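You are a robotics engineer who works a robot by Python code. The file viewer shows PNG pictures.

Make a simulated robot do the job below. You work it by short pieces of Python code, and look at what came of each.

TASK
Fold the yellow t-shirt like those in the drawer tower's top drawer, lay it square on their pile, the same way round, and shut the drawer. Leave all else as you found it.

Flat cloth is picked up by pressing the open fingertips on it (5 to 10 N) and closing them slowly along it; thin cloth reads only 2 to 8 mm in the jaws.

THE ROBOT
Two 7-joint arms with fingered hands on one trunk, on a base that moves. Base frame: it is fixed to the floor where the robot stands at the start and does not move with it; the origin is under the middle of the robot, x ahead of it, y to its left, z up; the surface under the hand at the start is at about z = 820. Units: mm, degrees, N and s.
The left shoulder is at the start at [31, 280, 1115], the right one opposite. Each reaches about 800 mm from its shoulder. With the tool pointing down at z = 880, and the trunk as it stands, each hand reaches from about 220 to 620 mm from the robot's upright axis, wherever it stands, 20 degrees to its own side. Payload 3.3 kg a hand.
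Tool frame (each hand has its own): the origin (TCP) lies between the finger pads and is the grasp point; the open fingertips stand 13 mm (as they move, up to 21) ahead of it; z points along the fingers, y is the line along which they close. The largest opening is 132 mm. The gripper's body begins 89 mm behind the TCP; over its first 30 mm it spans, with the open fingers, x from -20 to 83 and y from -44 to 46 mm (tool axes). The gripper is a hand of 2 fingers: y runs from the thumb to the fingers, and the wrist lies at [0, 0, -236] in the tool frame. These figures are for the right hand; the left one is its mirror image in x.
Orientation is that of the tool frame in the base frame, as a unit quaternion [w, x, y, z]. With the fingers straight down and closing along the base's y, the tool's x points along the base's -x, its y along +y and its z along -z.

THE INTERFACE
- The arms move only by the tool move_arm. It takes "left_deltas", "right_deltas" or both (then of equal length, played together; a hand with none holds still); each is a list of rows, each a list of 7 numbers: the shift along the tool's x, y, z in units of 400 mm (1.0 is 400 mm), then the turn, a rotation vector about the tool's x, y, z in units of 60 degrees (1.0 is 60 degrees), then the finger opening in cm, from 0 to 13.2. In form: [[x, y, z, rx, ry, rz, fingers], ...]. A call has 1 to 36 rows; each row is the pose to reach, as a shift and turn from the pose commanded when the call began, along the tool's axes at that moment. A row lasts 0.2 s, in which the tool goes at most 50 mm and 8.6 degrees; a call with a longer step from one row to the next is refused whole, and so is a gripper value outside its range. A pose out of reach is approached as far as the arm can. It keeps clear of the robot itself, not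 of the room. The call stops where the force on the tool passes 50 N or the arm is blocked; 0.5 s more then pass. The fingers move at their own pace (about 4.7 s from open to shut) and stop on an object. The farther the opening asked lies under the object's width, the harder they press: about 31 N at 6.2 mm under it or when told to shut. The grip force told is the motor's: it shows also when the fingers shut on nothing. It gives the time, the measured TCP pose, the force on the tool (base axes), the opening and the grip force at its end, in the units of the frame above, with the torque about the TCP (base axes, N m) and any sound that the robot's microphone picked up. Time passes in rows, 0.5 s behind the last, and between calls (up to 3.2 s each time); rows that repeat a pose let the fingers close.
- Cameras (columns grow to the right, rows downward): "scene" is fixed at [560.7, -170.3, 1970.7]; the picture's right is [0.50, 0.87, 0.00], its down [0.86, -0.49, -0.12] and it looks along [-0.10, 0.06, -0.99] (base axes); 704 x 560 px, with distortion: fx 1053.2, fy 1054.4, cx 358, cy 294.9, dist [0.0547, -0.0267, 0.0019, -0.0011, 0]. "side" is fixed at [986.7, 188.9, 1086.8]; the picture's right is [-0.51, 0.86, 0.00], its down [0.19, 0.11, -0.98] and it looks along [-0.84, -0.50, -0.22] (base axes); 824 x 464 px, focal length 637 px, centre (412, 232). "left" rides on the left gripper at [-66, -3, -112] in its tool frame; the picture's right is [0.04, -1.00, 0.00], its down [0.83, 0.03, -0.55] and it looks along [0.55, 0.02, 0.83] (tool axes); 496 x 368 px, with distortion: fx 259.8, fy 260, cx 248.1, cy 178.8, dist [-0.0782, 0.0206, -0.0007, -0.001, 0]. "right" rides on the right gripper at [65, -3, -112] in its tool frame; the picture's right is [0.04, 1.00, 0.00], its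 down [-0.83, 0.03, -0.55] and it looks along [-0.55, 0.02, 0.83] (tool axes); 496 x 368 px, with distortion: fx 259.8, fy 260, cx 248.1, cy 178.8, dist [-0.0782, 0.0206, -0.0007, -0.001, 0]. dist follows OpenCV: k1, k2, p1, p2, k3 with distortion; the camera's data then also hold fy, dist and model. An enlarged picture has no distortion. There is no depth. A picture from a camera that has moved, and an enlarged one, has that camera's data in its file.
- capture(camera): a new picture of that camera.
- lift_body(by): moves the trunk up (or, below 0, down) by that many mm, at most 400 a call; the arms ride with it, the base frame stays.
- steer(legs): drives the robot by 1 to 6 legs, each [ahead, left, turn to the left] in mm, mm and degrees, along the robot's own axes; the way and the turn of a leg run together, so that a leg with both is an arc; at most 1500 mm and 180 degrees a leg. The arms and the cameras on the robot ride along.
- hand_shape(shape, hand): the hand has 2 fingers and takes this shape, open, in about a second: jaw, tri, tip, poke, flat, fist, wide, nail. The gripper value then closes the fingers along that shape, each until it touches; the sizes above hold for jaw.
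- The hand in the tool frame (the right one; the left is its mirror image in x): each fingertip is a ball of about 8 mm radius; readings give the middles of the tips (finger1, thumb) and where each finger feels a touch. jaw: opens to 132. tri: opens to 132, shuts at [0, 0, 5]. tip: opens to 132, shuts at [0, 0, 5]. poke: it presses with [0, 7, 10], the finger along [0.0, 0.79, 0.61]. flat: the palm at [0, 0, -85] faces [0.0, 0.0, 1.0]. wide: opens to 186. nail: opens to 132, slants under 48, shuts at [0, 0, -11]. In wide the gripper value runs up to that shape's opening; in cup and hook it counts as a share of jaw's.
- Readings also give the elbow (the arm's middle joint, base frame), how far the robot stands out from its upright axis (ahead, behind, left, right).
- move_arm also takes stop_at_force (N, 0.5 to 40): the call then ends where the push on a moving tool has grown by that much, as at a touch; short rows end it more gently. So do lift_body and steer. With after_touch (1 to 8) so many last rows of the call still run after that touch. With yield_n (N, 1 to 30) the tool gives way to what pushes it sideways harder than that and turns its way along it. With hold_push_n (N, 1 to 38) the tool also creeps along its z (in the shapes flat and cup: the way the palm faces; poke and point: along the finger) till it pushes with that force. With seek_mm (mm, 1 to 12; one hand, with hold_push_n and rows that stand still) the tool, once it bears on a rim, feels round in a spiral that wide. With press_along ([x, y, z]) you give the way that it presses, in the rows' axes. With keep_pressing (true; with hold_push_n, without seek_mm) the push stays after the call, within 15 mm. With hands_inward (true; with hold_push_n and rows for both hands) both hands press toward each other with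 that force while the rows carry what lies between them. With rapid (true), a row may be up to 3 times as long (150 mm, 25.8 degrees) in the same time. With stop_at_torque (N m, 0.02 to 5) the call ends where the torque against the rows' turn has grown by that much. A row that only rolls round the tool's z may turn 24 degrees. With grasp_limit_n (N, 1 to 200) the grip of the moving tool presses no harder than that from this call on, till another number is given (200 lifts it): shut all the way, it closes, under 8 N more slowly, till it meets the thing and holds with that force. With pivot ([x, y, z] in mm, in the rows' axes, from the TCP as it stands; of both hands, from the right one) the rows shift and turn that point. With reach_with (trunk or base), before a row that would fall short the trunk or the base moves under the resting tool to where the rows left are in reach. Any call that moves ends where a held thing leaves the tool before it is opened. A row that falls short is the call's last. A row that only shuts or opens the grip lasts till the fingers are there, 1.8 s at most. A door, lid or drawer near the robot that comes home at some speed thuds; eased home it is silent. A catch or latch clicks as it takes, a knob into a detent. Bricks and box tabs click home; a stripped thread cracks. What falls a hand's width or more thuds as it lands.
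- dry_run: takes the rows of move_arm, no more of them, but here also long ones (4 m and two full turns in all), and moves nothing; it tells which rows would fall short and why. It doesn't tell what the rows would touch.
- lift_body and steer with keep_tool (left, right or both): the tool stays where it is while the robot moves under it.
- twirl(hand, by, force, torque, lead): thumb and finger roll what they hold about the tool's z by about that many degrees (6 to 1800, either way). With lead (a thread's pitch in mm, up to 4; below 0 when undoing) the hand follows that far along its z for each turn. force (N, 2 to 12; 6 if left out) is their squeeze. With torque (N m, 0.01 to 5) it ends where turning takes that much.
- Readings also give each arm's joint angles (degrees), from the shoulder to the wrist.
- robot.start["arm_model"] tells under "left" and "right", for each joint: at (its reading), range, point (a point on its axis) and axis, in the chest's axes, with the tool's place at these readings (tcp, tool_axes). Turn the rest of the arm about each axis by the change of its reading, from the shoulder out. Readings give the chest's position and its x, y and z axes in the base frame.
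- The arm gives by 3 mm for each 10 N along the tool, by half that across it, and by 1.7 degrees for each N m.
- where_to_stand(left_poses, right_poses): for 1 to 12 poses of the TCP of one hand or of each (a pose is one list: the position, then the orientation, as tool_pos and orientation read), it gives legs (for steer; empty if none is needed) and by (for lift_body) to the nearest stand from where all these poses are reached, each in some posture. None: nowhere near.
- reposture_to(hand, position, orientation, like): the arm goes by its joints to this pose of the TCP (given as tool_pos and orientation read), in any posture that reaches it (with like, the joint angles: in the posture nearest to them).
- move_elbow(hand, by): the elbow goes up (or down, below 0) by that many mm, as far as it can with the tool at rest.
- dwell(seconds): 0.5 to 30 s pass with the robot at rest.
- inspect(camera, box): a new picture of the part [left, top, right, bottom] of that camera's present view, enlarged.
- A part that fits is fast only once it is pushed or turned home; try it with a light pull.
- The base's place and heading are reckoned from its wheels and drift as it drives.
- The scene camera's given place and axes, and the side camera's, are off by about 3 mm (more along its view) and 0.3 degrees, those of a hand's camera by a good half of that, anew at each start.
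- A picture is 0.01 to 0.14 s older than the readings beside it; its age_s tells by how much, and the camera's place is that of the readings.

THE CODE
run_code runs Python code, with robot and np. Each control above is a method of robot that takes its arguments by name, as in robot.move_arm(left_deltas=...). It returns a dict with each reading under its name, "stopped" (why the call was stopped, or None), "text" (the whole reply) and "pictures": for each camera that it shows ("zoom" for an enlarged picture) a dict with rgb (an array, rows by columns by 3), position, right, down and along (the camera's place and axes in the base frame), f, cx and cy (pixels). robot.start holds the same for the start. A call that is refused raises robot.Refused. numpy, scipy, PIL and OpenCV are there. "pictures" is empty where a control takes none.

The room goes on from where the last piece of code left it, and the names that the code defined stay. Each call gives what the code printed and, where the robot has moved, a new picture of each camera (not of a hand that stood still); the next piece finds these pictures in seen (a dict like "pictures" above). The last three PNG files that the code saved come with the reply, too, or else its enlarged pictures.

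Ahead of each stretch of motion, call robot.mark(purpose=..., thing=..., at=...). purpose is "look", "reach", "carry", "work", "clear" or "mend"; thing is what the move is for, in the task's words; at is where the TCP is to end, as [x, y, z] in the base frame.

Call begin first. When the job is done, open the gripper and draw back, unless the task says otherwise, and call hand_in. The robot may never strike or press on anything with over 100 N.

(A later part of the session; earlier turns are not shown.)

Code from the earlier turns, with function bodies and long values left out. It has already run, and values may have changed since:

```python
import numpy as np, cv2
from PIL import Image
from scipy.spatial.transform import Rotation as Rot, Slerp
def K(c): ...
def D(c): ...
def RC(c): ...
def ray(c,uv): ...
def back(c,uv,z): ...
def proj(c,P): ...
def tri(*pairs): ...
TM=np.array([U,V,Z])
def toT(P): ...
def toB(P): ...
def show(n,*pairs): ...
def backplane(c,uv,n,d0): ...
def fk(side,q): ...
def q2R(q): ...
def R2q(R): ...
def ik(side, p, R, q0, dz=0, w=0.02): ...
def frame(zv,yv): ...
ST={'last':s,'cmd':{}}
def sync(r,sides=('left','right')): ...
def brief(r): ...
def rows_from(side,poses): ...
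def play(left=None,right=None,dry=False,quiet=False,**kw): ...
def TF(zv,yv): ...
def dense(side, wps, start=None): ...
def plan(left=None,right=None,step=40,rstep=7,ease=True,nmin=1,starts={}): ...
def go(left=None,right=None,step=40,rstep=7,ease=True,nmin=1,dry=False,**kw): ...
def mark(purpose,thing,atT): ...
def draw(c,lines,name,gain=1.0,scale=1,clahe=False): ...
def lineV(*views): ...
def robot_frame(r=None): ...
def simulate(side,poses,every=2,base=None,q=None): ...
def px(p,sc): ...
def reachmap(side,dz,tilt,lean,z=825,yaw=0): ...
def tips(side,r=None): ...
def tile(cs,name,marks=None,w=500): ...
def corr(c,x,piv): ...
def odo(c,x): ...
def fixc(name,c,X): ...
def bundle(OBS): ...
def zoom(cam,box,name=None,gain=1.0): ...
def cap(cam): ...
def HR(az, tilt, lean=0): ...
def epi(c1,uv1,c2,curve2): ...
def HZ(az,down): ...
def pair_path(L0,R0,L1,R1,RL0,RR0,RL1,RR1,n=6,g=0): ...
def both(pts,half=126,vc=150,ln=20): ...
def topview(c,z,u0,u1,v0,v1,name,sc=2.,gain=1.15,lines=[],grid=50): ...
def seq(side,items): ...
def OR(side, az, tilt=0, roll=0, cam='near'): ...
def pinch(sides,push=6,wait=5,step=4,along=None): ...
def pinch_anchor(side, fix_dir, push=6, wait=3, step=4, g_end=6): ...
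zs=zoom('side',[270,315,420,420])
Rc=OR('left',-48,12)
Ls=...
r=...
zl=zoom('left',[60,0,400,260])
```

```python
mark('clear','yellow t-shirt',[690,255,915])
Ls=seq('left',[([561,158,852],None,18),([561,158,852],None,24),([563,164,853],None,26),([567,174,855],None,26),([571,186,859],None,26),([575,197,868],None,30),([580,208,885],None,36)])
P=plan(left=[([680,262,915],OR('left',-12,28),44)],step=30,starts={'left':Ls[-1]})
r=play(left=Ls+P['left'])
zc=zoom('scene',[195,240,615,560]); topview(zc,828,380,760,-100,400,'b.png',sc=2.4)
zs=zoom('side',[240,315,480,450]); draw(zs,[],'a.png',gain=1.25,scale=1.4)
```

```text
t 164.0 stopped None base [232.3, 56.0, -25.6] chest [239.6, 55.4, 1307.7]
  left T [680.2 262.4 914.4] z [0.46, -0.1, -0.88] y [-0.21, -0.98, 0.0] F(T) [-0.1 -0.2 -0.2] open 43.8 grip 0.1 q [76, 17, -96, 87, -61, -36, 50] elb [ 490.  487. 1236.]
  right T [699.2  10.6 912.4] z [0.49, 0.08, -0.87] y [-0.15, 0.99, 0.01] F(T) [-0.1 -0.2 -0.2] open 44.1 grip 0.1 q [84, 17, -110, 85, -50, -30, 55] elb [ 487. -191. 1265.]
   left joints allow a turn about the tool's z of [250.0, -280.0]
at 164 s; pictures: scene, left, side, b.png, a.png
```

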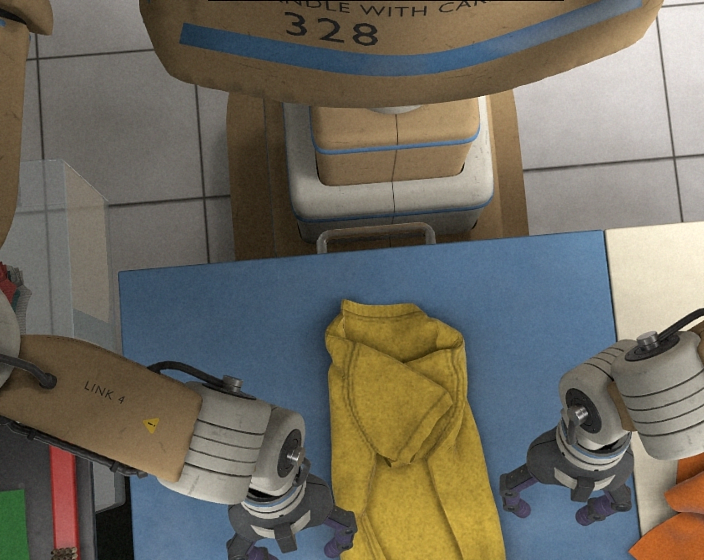

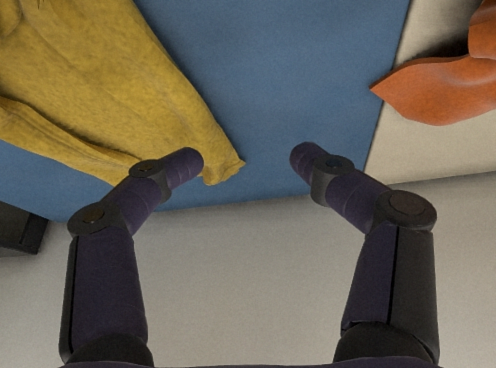

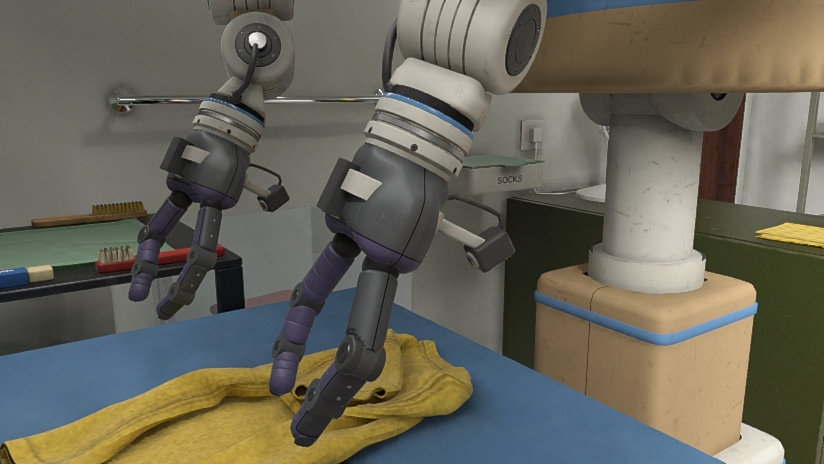

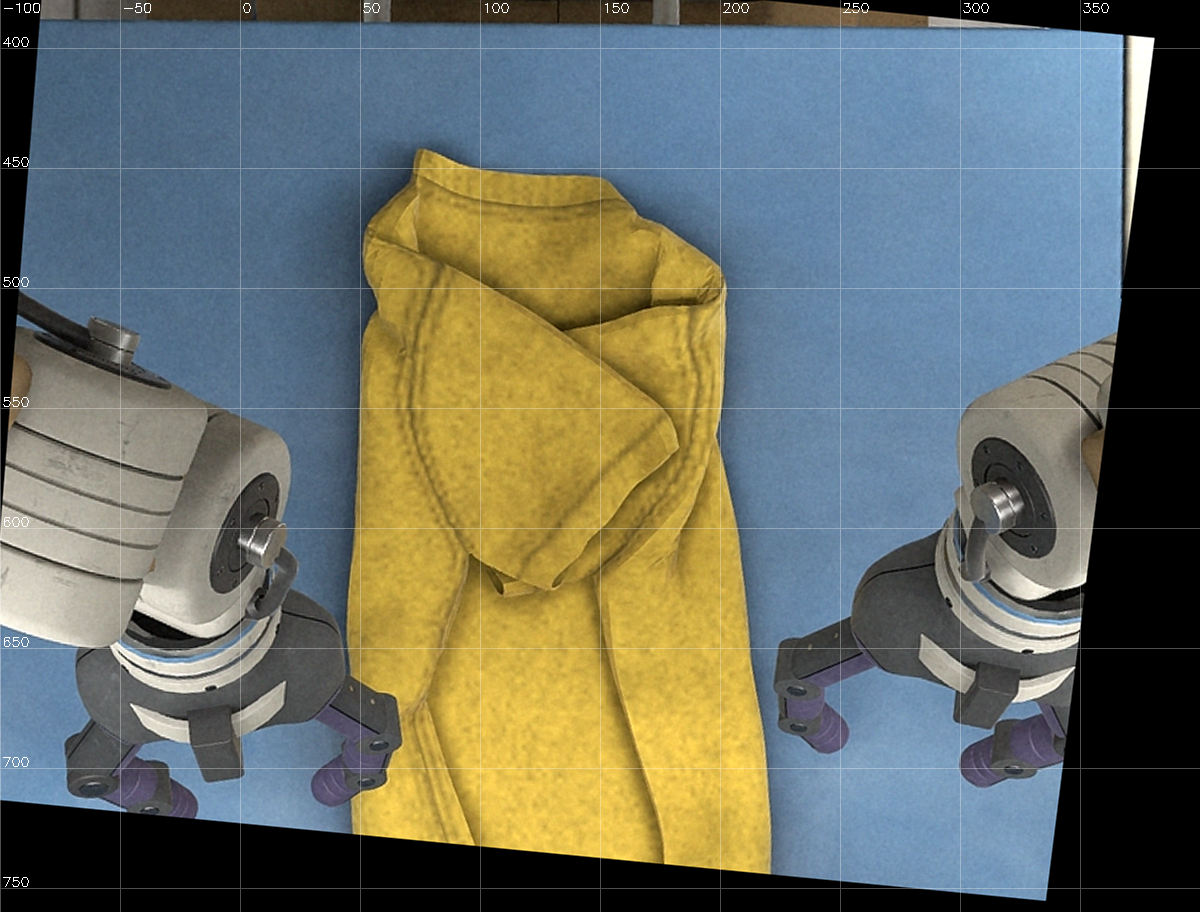

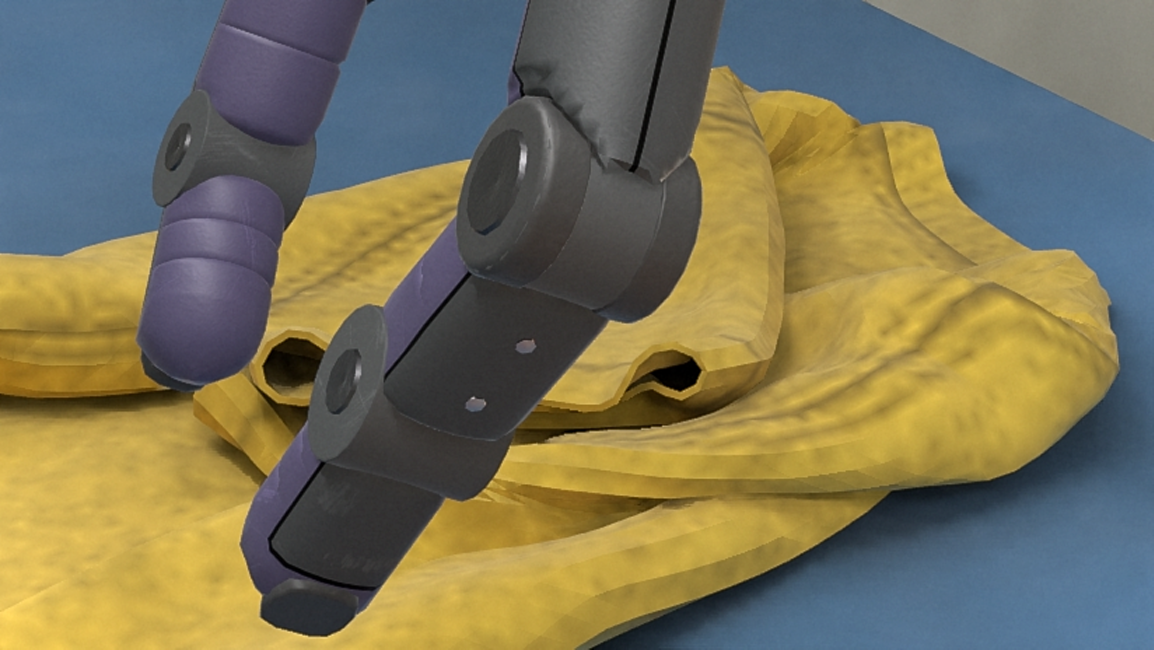

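```python
def chk(side,pt,R,base,dz,q0=None,pr=True):
    o=toB([base[0],base[1],0]); Rb=Rot.from_euler('z',base[2]-24.85,degrees=True).as_matrix()
    q,e,pts=ik(side,Rb.T@(toB(pt)-o),Rb.T@R,q0 if q0 is not None else [100,20,-105,95,-60,0,0],dz,w=0.01)
    if pr: print(side,pt,q.round().astype(int),round(e,1),'elb',toT(Rb@pts[3]+o).round(),'wr',toT(Rb@pts[5]+o).round())
    return q
b=(188,149,-0.75)
print('slide'); chk('right',[548,126,835],OR('right',0,5),b,192); chk('right',[430,130,835],OR('right',0,0),b,192)
print('hem')
for dz in (192,100):
    chk('right',[690,85,833],HR(0,0,18),b,dz); chk('left',[690,190,833],HR(0,0,-18),b,dz)
print('release, edge')
b=(-10,135,0)
for dz in (100,0):
    for t,pt in ((30,[365,0,870]),(85,[300,0,840]),(85,[368,0,835]),(20,[400,0,1060])):
        chk('right',[pt[0],80,pt[2]],HR(0,t,12) if t<60 else HR(8,t,0),b,dz); chk('left',[pt[0],185,pt[2]],HR(0,t,-12) if t<60 else HR(-8,t,0),b,dz)
```

```text
slide
right [548, 126, 835] [  72   -9 -103   66  -72  -20   74] 0.0 elb [ 483.  -60. 1201.] wr [ 527.  126. 1071.]
right [430, 130, 835] [  70  -10 -107   89  -77  -22   99] 0.0 elb [ 477.  -58. 1190.] wr [ 430.  130. 1071.]
hem
right [690, 85, 833] [  78  -11 -146   29  -24   41  -16] 0.0 elb [ 488.  -64. 1213.] wr [ 690.   12. 1058.]
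left [690, 190, 833] [  78  -12 -145   28  -24   40  -14] 0.0 elb [ 492.  349. 1213.] wr [ 690.  263. 1058.]
right [690, 85, 833] [  93   -2 -125   50  -44   31  -26] 0.0 elb [ 510. -103. 1198.] wr [ 690.   12. 1058.]
left [690, 190, 833] [  93   -3 -124   50  -45   29  -24] 0.0 elb [ 516.  387. 1197.] wr [ 690.  263. 1058.]
release, edge
right [365, 80, 870] [  96    1 -114  119  -71  -41   30] 0.0 elb [ 317. -127. 1219.] wr [ 247.   37. 1070.]
left [365, 185, 870] [  96    0 -114  118  -71  -40   30] 0.0 elb [ 317.  392. 1219.] wr [ 247.  228. 1070.]
right [300, 80, 840] [  62  -13 -147   95  -19 -115  -20] 57.6 elb [ 253.  -62. 1051.] wr [110.  61. 861.]
left [300, 185, 840] [  62  -14 -147   94  -19 -115  -20] 55.8 elb [ 251.  329. 1050.] wr [109. 205. 860.]
right [368, 80, 835] [  65  -12 -147   93  -24 -115  -14] 8.5 elb [ 262.  -71. 1060.] wr [141.  49. 856.]
left [368, 185, 835] [  64  -12 -147   92  -23 -115  -15] 6.8 elb [ 261.  338. 1060.] wr [140. 216. 856.]
right [400, 80, 1060] [122  12 -95 110 -73   5  13] 0.0 elb [ 281. -180. 1354.] wr [ 319.   34. 1277.]
left [400, 185, 1060] [122  11 -95 109 -73   5  13] 0.0 elb [ 281.  445. 1354.] wr [ 319.  231. 1277.]
right [365, 80, 870] [ 114    3 -104  128  -75  -23   38] 0.0 elb [ 301. -134. 1211.] wr [ 247.   37. 1070.]
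left [365, 185, 870] [ 114    2 -104  127  -75  -22   38] 0.0 elb [ 301.  399. 1211.] wr [ 247.  228. 1070.]
right [300, 80, 840] [  86   -9 -144  123    0 -115  -37] 84.1 elb [ 305.  -82. 1059.] wr [138.  36. 883.]
left [300, 185, 840] [  86  -10 -144  122    0 -115  -37] 83.1 elb [ 304.  350. 1056.] wr [137. 228. 881.]
right [368, 80, 835] [  86   -9 -146  117    0 -115  -35] 33.7 elb [ 305.  -82. 1057.] wr [163.  44. 864.]
left [368, 185, 835] [  85  -10 -145  116    0 -115  -36] 32.7 elb [ 304.  350. 1054.] wr [162. 221. 863.]
right [400, 80, 1060] [134  12 -90  99 -79  20   6] 0.0 elb [ 246. -176. 1305.] wr [ 319.   34. 1277.]
left [400, 185, 1060] [134  11 -90  98 -79  20   6] 0.0 elb [ 246.  442. 1305.] wr [ 319.  231. 1277.]
at 164 s; pictures: none, as the robot has not moved
```

```python
def HY(az,tilt): return TM.T@Rot.from_euler('z',az,degrees=True).as_matrix()@Rot.from_euler('y',-tilt,degrees=True).as_matrix()@frame([0,0,-1],[-1,0,0])
for bu in (0,-70):
  for dz in (190,100):
    for tl,yaw in ((88,10),(88,30),(75,10),(75,30),(65,10)):
        print(bu,dz,tl,yaw,end=' | ')
        for pt in ([310,80,845],[368,80,835]):
            o=toB([bu,133,0]); Rb=Rot.from_euler('z',-24.85,degrees=True).as_matrix()
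            q,e,pts=ik('right',Rb.T@(toB(pt)-o),Rb.T@HY(yaw,tl),[80,10,-115,100,-50,-60,10],dz,w=0.01); print(q.round().astype(int),round(e,1),end=' ')
        print()
```

```text
0 190 88 10 | [  29  -23 -147   39  -79 -115   40] 19.1 [  39  -19 -147   50  -76 -113   37] 16.9 
0 190 88 30 | [  49  -15 -147   76  -78 -115   31] 69.3 [  51  -14 -147   72  -84 -115   40] 63.4 
0 190 75 10 | [  47  -11 -142   83  -48 -115    3] 0.0 [  53  -15 -147   74  -52 -102   13] 0.0 
0 190 75 30 | [  52  -11 -147   86  -82 -115   33] 20.2 [  55  -11 -147   84  -84 -113   37] 38.1 
0 190 65 10 | [  51   -6 -133   93  -51 -109   -3] 0.0 [  59  -11 -140   86  -51  -95    5] 0.0 
0 100 88 10 | [  62  -14 -147   93  -24 -115  -16] 65.4 [  63  -13 -147   89  -31 -115   -8] 22.3 
0 100 88 30 | [  69  -11 -147  106  -53 -115    7] 65.0 [  67  -11 -147   95  -68 -115   24] 39.2 
0 100 75 10 | [  69  -11 -147  110   -9 -115  -29] 29.0 [  60   -1 -128  102  -51 -115   -8] 0.0 
0 100 75 30 | [  71   -7 -147  117  -50 -115    2] 14.9 [  71   -8 -147  106  -70 -112   24] 0.0 
0 100 65 10 | [  70   -7 -143  118    0 -115  -41] 2.4 [  60    5 -117  110  -52 -106  -18] 0.0 
-70 190 88 10 | [  41  -19 -147   51  -76 -112   37] 13.0 [  51  -18 -147   59  -70 -104   31] 44.5 
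-70 190 88 30 | [  53  -14 -147   74  -84 -115   40] 59.0 [  55  -12 -147   73  -84 -115   42] 81.5 
-70 190 75 10 | [  56  -14 -147   78  -48 -101    8] 0.0 [  61  -17 -147   72  -51  -91   12] 23.8 
-70 190 75 30 | [  57  -11 -147   86  -84 -112   38] 37.4 [  62  -12 -147   85  -84 -105   39] 74.5 
-70 190 65 10 | [  62  -10 -139   88  -51  -94    5] 0.0 [  69  -12 -147   82  -29  -81   -9] 7.3 
-70 100 88 10 | [  65  -12 -147   92  -29 -115  -10] 17.1 [  64  -12 -144   80  -49 -109    9] 0.0 
-70 100 88 30 | [  69  -10 -147   97  -69 -115   25] 33.4 [  67  -11 -147   85  -84 -115   43] 27.4 
-70 100 75 10 | [  62    0 -126  103  -51 -113   -9] 0.0 [  70   -6 -133   94  -54 -100    3] 0.0 
-70 100 75 30 | [  74   -8 -147  107  -71 -110   26] 0.0 [  75  -11 -147   98  -84 -104   41] 24.8 
-70 100 65 10 | [  62    6 -115  111  -52 -105  -19] 0.0 [  73   -1 -124  100  -58  -90   -2] 0.0
at 164 s; pictures: none, as the robot has not moved
```

```python
def HP(tu,tv):
    # closing along V, tool x toward +U; tool z leans by tu toward +U and by tv toward +V
    return TM.T@Rot.from_euler('x',tv,degrees=True).as_matrix()@Rot.from_euler('y',-tu,degrees=True).as_matrix()@frame([0,0,-1],[0,-1,0])
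for b in ((40,-250,0),(60,-300,0),(60,-280,-15)):
  for dz in (0,-80):
    print(b,dz)
    for sd,L in (('right',[([484,-480,930],HP(10,0)),([484,-410,840],HP(14,0)),([484,-350,770],HP(18,8))]),('left',[([380,-480,930],HP(5,-35)),([380,-410,840],HP(3,-28)),([380,-350,770],HP(2,-20))])):
        q=[100,20,-105,95,-60,0,-90 if sd=='right' else 90]
        for pt,R in L: q=chk(sd,pt,R,b,dz,q)
```

```text
(40, -250, 0) 0
right [484, -480, 930] [ 122   29 -107  101  -80   15 -109] 0.0 elb [ 314. -647. 1237.] wr [ 443. -480. 1163.]
right [484, -410, 840] [ 109   18 -109  102  -72   -2  -96] 0.0 elb [ 351. -595. 1187.] wr [ 427. -410. 1069.]
right [484, -350, 770] [  98   14 -111  100  -61  -16  -95] 0.0 elb [ 364. -576. 1130.] wr [ 411. -381.  993.]
left [380, -480, 930] [107 -22 -91  70 -54   5 100] 0.0 elb [ 327. -105. 1177.] wr [ 359. -345. 1123.]
left [380, -410, 840] [ 99 -14 -99  81 -53   1  98] 0.0 elb [ 350.  -68. 1139.] wr [ 368. -299. 1048.]
left [380, -350, 770] [  94  -11 -106   83  -54   -1   95] 0.0 elb [ 356.  -53. 1112.] wr [ 372. -269.  992.]
(40, -250, 0) -80
right [484, -480, 930] [ 133   25 -108   94  -84   27 -115] 0.0 elb [ 290. -631. 1206.] wr [ 443. -480. 1163.]
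right [484, -410, 840] [ 121   18 -107  102  -75   11  -96] 0.0 elb [ 330. -595. 1163.] wr [ 427. -410. 1069.]
right [484, -350, 770] [ 110   15 -108  105  -65   -6  -89] 0.0 elb [ 353. -580. 1111.] wr [ 411. -381.  993.]
left [380, -480, 930] [119 -22 -86  65 -58  16 102] 0.0 elb [ 307. -107. 1149.] wr [ 359. -345. 1123.]
left [380, -410, 840] [110 -13 -93  82 -58   9 103] 0.0 elb [ 341.  -65. 1114.] wr [ 368. -299. 1048.]
left [380, -350, 770] [105 -10 -99  88 -59   7 101] 0.0 elb [ 353.  -46. 1088.] wr [ 372. -269.  992.]
(60, -300, 0) 0
right [484, -480, 930] [ 122   22 -104  104  -79   15  -98] 0.0 elb [ 345. -665. 1243.] wr [ 443. -480. 1163.]
right [484, -410, 840] [ 110    9 -107  102  -73   -1  -88] 0.0 elb [ 377. -600. 1190.] wr [ 427. -410. 1069.]
right [484, -350, 770] [  98    4 -111   98  -62  -16  -86] 0.0 elb [ 387. -576. 1132.] wr [ 411. -381.  993.]
left [380, -480, 930] [106 -11 -88  90 -56  -1 107] 0.0 elb [ 368. -105. 1178.] wr [ 359. -345. 1123.]
left [380, -410, 840] [ 98  -4 -97  98 -55  -5 103] 0.0 elb [ 383.  -69. 1137.] wr [ 368. -299. 1048.]
left [380, -350, 770] [  93   -1 -105   99  -56   -7   99] 0.0 elb [ 386.  -53. 1110.] wr [ 372. -269.  992.]
(60, -300, 0) -80
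right [484, -480, 930] [ 133   20 -103   97  -84   27 -105] 0.0 elb [ 318. -653. 1210.] wr [ 443. -480. 1163.]
right [484, -410, 840] [ 121   10 -104  102  -76   11  -88] 0.0 elb [ 356. -604. 1166.] wr [ 427. -410. 1069.]
right [484, -350, 770] [ 110    6 -106  103  -67   -6  -81] 0.0 elb [ 377. -582. 1113.] wr [ 411. -381.  993.]
left [380, -480, 930] [117 -11 -82  86 -61   9 109] 0.0 elb [ 350. -104. 1151.] wr [ 359. -345. 1123.]
left [380, -410, 840] [108  -3 -89  99 -61   4 108] 0.0 elb [ 374.  -65. 1112.] wr [ 368. -299. 1048.]
left [380, -350, 770] [103   0 -97 104 -62   1 106] 0.0 elb [ 382.  -47. 1085.] wr [ 372. -269.  992.]
(60, -280, -15) 0
right [484, -480, 930] [ 121    3 -108   81  -73   21 -116] 0.0 elb [ 277. -618. 1244.] wr [ 443. -480. 1163.]
right [484, -410, 840] [ 110   -7 -110   82  -67    6 -105] 0.0 elb [ 304. -574. 1189.] wr [ 427. -410. 1069.]
right [484, -350, 770] [  99  -10 -113   81  -56   -7 -102] 0.0 elb [ 314. -560. 1132.] wr [ 411. -381.  993.]
left [380, -480, 930] [107  -1 -89 103 -60  -9 121] 0.0 elb [ 432. -121. 1184.] wr [ 359. -345. 1123.]
left [380, -410, 840] [ 98   7 -97 111 -59 -14 118] 0.0 elb [ 450.  -88. 1139.] wr [ 368. -299. 1048.]
left [380, -350, 770] [  93   10 -104  113  -59  -16  114] 0.0 elb [ 454.  -71. 1107.] wr [ 372. -269.  992.]
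(60, -280, -15) -80
right [484, -480, 930] [ 132    0 -110   73  -77   34 -123] 0.0 elb [ 254. -595. 1210.] wr [ 443. -480. 1163.]
right [484, -410, 840] [ 121   -6 -107   82  -70   17 -106] 0.0 elb [ 285. -571. 1163.] wr [ 427. -410. 1069.]
right [484, -350, 770] [ 110   -8 -108   85  -60    2  -98] 0.0 elb [ 304. -565. 1111.] wr [ 411. -381.  993.]
left [380, -480, 930] [117   0 -83  99 -64   3 124] 0.0 elb [ 414. -115. 1157.] wr [ 359. -345. 1123.]
left [380, -410, 840] [109   7 -89 113 -64  -2 124] 0.0 elb [ 441.  -82. 1115.] wr [ 368. -299. 1048.]
left [380, -350, 770] [103  11 -96 118 -66  -5 122] 0.0 elb [ 451.  -65. 1085.] wr [ 372. -269.  992.]
at 164 s; pictures: none, as the robot has not moved
```

```python
Rs_=OR('right',2,3)
mark('reach','yellow t-shirt',[548,127,840])
r=go(right=[([560,115,905],Rs_,84),([548,127,872],None,84),([548,127,847],None,84)],step=30,quiet=True)
mark('work','yellow t-shirt',[430,131,838])
p,R,g=ST['cmd']['right']
poses=[(p,R,84)]*4+[(p+toB([-x,x*0.03,0]),R,84) for x in (4,12,22,32,42,50)]
r=play(right=poses,hold_push_n=4,keep_pressing=True)
zc=zoom('scene',[195,200,615,560]); topview(zc,828,330,760,-100,400,'b.png',sc=2.2)
```

```text
right off by 7.4
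t 169.3 stopped None base [232.3, 56.0, -25.6] chest [239.4, 56.5, 1306.9]
  left T [680.1 262.4 914.8] z [0.46, -0.1, -0.88] y [-0.21, -0.98, 0.0] F(T) [ 0.   0.1 -0.4] open 43.8 grip 0.0 q [76, 17, -96, 87, -61, -36, 51] elb [ 490.  486. 1235.]
  right T [496.2 128.4 839.8] z [0.05, 0.01, -1.0] y [-0.04, 1.0, 0.01] F(T) [ 1.  -0.5  3.7] open 83.8 grip 0.1 q [73, -9, -108, 79, -71, -17, 84] elb [ 474.  -63. 1215.]
   right_still pressing with 4
   right joints allow a turn about the tool's z of [100.0, -120.0]
at 169 s; pictures: scene, right, side, b.png
```

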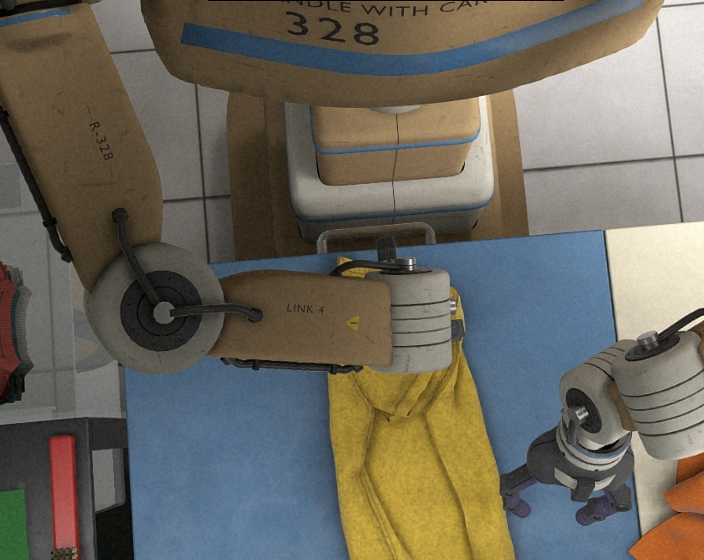

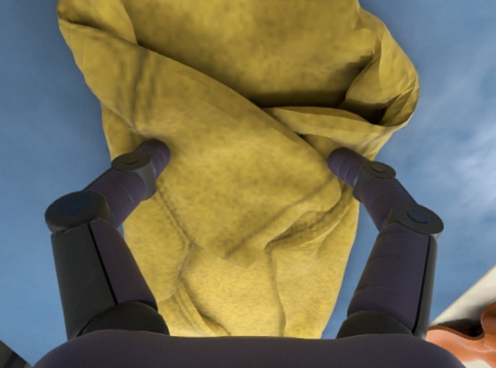

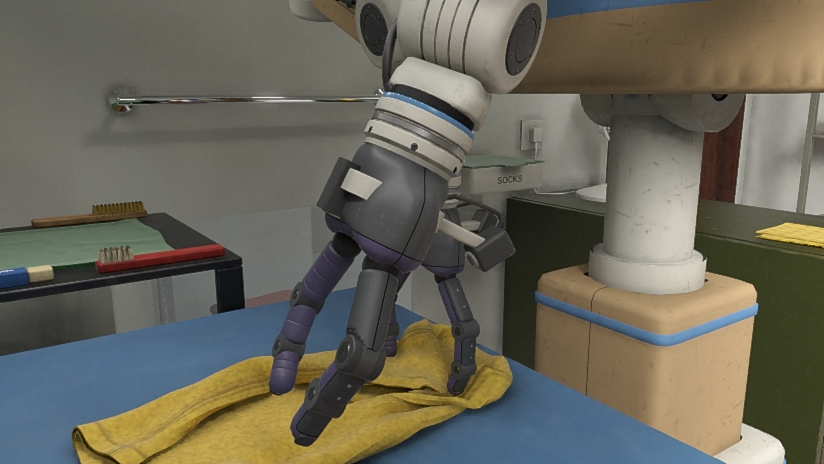

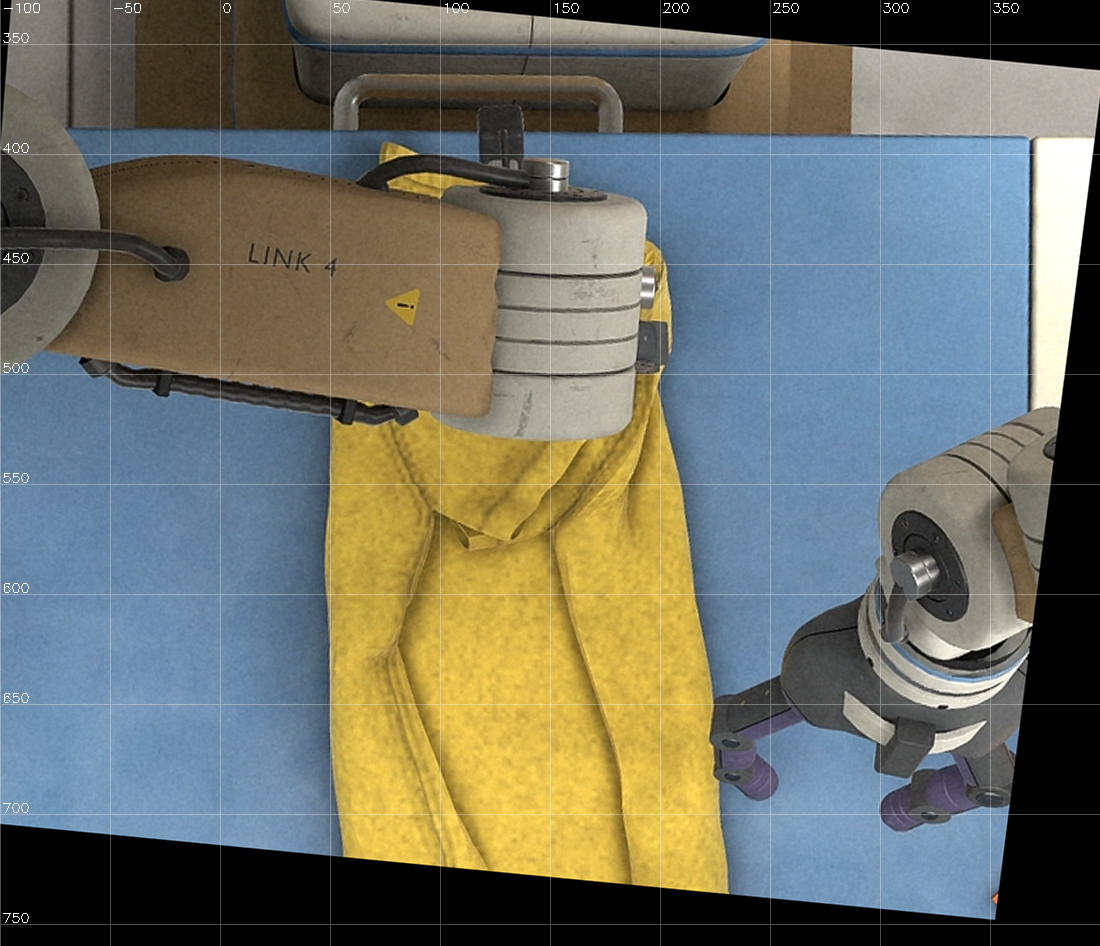

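```python
p,R,g=ST['cmd']['right']
poses=[(p+toB([-x,x*0.03,0]),R,84) for x in (5,14,25,36,47,57,65,70)]
r=play(right=poses,hold_push_n=4)
mark('reach','yellow t-shirt',[660,75,900])
r=go(right=[([428,130,880],None,84),([500,100,915],OR('right',20,5,5),60),([650,70,905],HR(0,8,18),46)],left=[([680,260,915],None,46),([678,245,912],OR('left',-45,15,-8),46),([660,212,905],HR(0,8,-18),46)],step=35)
zc=zoom('scene',[195,170,615,560]); topview(zc,828,300,760,-100,400,'b.png',sc=2.2)
zs=zoom('side',[330,280,600,430]); draw(zs,[],'a.png',gain=1.25,scale=1.3)
```

```text
t 171.5 stopped None base [232.3, 56.0, -25.6] chest [239.3, 56.7, 1306.9]
  left T [680.1 262.4 914.8] z [0.46, -0.1, -0.88] y [-0.21, -0.98, 0.0] F(T) [-0.  -0.2 -0.5] open 43.8 grip 0.0 q [76, 17, -96, 87, -61, -36, 51] elb [ 490.  486. 1235.]
  right T [426.  130.5 839.4] z [0.05, 0.01, -1.0] y [-0.04, 1.0, 0.01] F(T) [1.4 0.3 4.6] open 84.1 grip 0.0 q [69, -10, -108, 92, -76, -25, 100] elb [ 466.  -57. 1197.]
   right joints allow a turn about the tool's z of [70.0, -110.0]
t 176.1 stopped None base [232.3, 56.0, -25.6] chest [239.8, 55.3, 1307.8]
  left T [659.8 211.6 904.6] z [0.14, -0.3, -0.94] y [-0.99, -0.04, -0.13] F(T) [0.2 0.2 0. ] open 45.5 grip 0.1 q [85, 11, -110, 72, -48, 1, -25] elb [ 501.  456. 1270.]
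  right T [651.   70.5 902.1] z [0.13, 0.3, -0.94] y [-0.99, 0.04, -0.13] F(T) [ 0.2 -0.1  0.1] open 44.7 grip 0.2 q [93, 8, -127, 77, -35, 8, -16] elb [ 497. -154. 1303.]
   left joints allow a turn about the tool's z of [170.0, -240.0]
   right joints allow a turn about the tool's z of [230.0, -170.0]
at 176 s; pictures: scene, right, left, side, b.png, a.png
```

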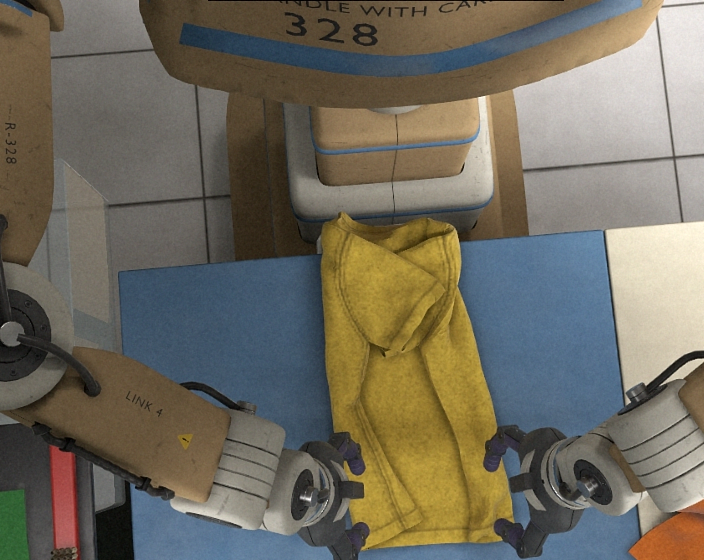

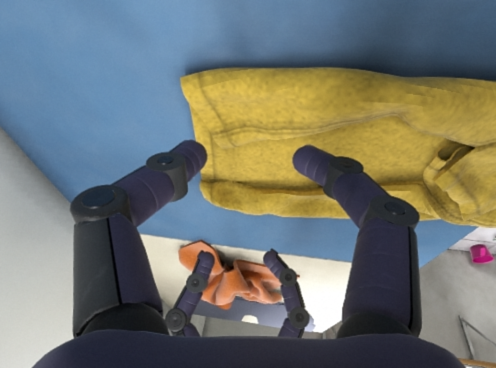

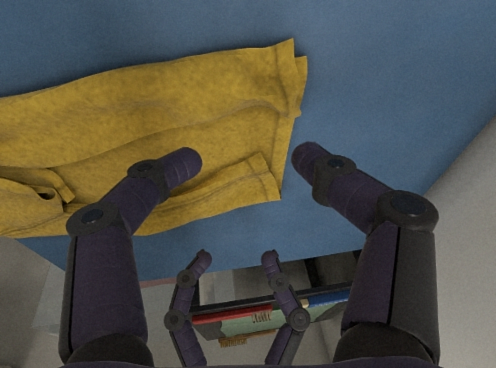

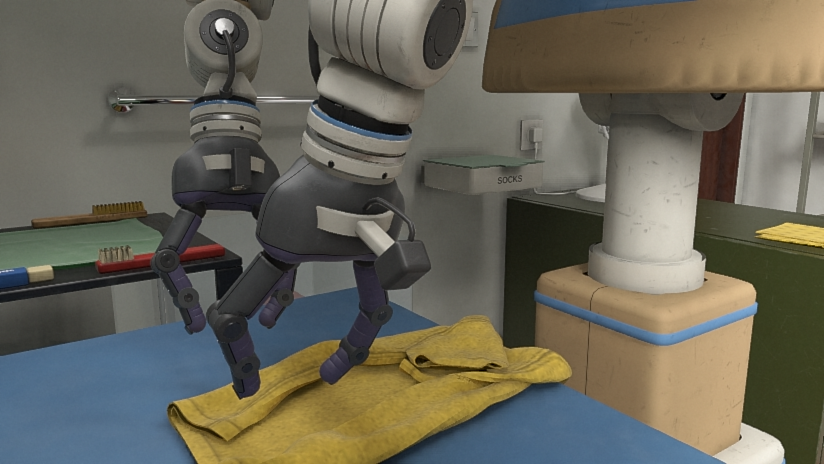

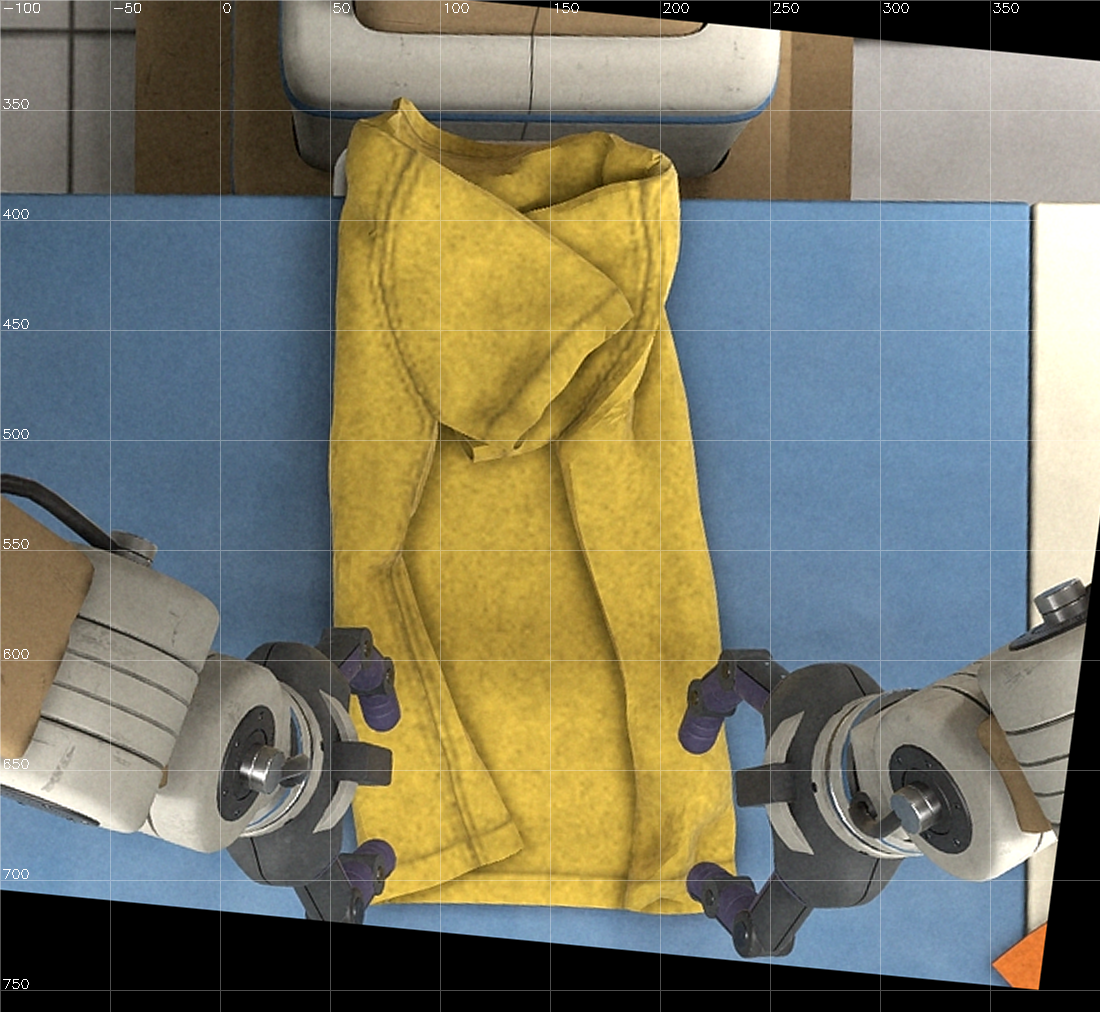

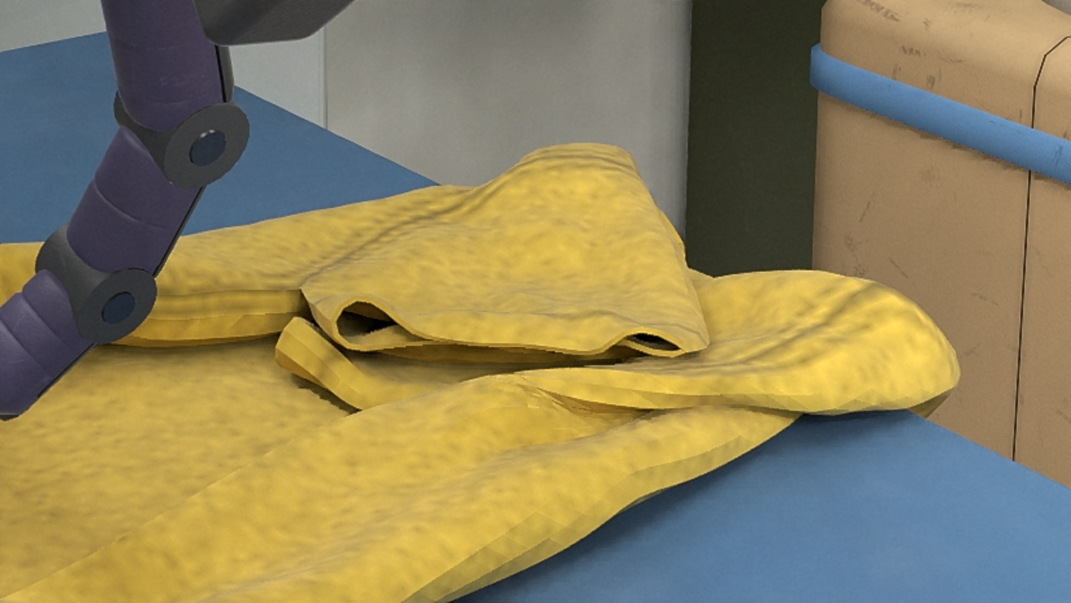

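```python
mark('reach','yellow t-shirt',[697,146,835])
P=plan(right=[([697,85,912],HR(0,0,17),32)],left=[([699,207,912],HR(0,0,-17),32)],step=20)
simulate('right',P['right'],50);simulate('left',P['left'],50)
r=play(**P,quiet=True)
r=robot.lift_body(by=-62); sync(r); brief(r)
zl=zoom('left',[130,60,370,240]); draw(zl,[],'a.png',gain=1.3,scale=1.6)
zr=zoom('right',[130,60,370,240]); draw(zr,[],'b.png',gain=1.1,scale=1.6)
```

```text
0 [660.  73. 906.] [  95.    7. -127.   75.  -36.   10.  -16.] 0.0 elb [ 511. -151. 1302.]
3 [697.  85. 912.] [  92.   -6. -134.   45.  -37.   36.  -21.] 0.0 elb [ 507.  -86. 1283.]
0 [668. 211. 906.] [  87.   10. -110.   70.  -50.    4.  -26.] 0.0 elb [ 515.  450. 1269.]
3 [699. 207. 912.] [  88.   -4. -120.   39.  -51.   30.  -34.] 0.0 elb [ 512.  379. 1269.]
t 179.4 stopped None base [232.3, 56.0, -25.6] chest [241.3, 54.6, 1245.8]
  left T [698.3 207.4 850.7] z [0.0, -0.29, -0.96] y [-1.0, -0.0, -0.0] F(T) [ 0.1 -0.  -0.2] open 32.5 grip 0.1 q [87, -6, -126, 36, -48, 34, -31] elb [ 498.  372. 1209.]
  right T [697.3  85.2 848.3] z [-0.01, 0.29, -0.96] y [-1.0, -0.0, 0.01] F(T) [-0.1 -0.5 -0.1] open 33.3 grip 0.0 q [87, -9, -133, 35, -41, 40, -26] elb [ 491.  -69. 1209.]
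at 179 s; pictures: scene, right, left, side, a.png, b.png
```

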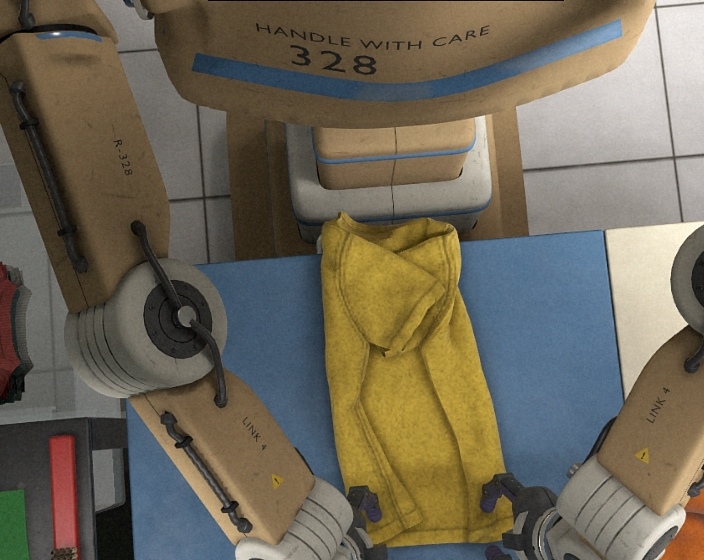

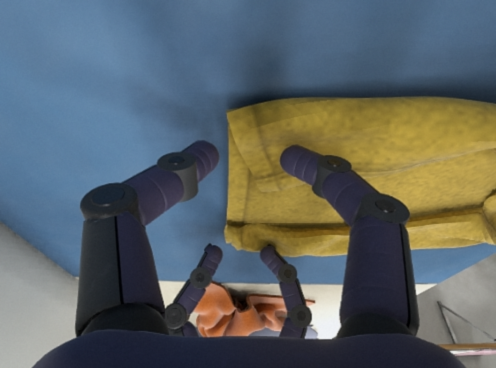

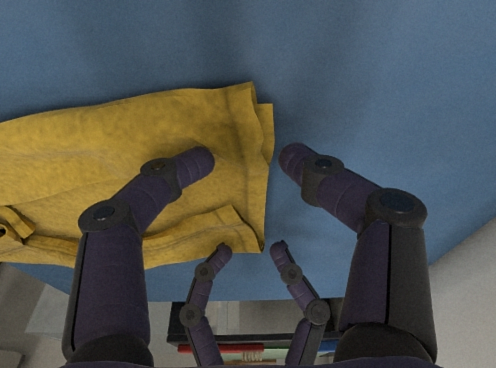

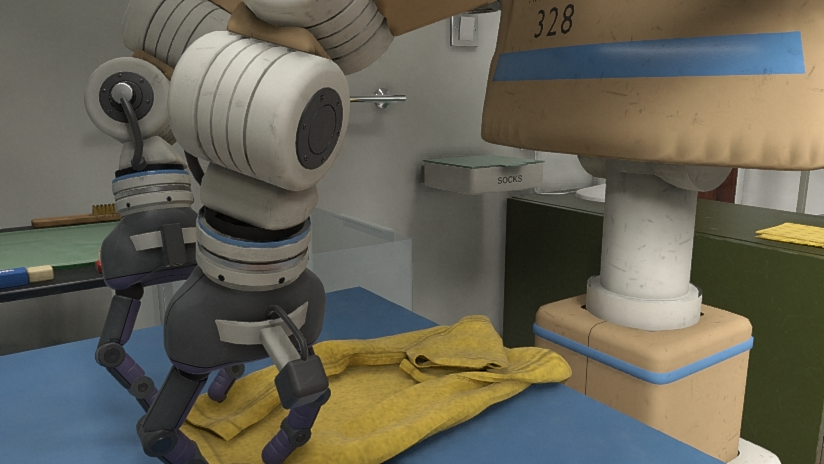

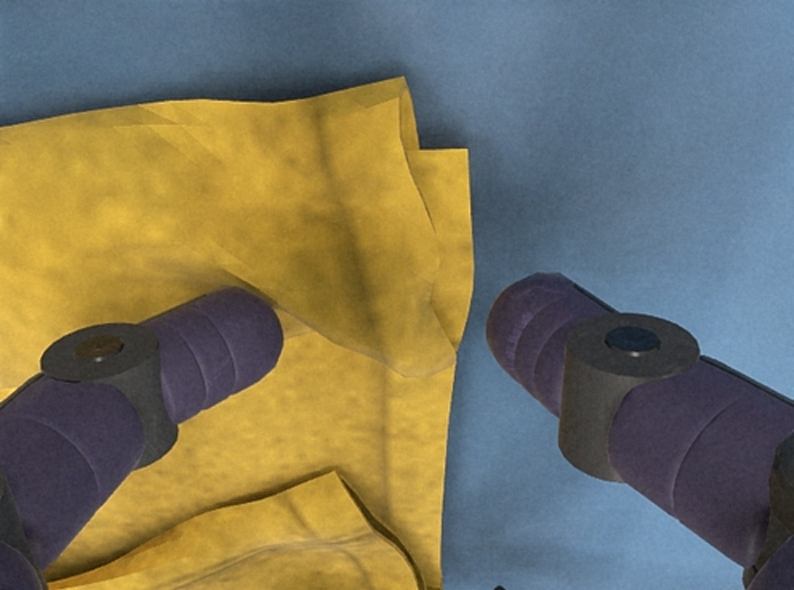

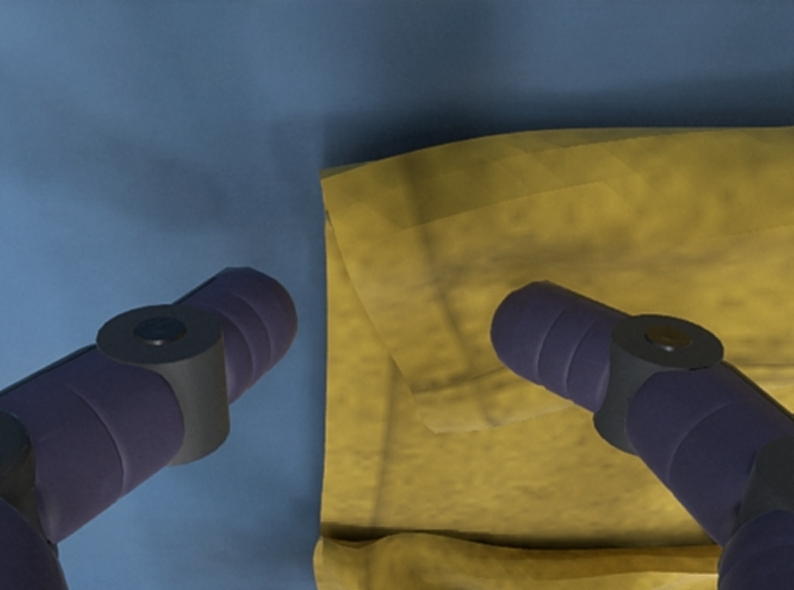

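```python
import inspect as _ins
cs=cap('scene'); cl=cap('left'); cr=cap('right'); cd=cap('side')
draw(cs,[],'a.png',scale=1.5)
im=np.hstack([cl['rgb'],cr['rgb']]); Image.fromarray(cv2.resize(im,None,fx=1.6,fy=1.6,interpolation=cv2.INTER_CUBIC)).save('b.png')
draw(cd,[],'c.png',scale=1.5)
```

```text
at 179 s; pictures: a.png, b.png, c.png
```

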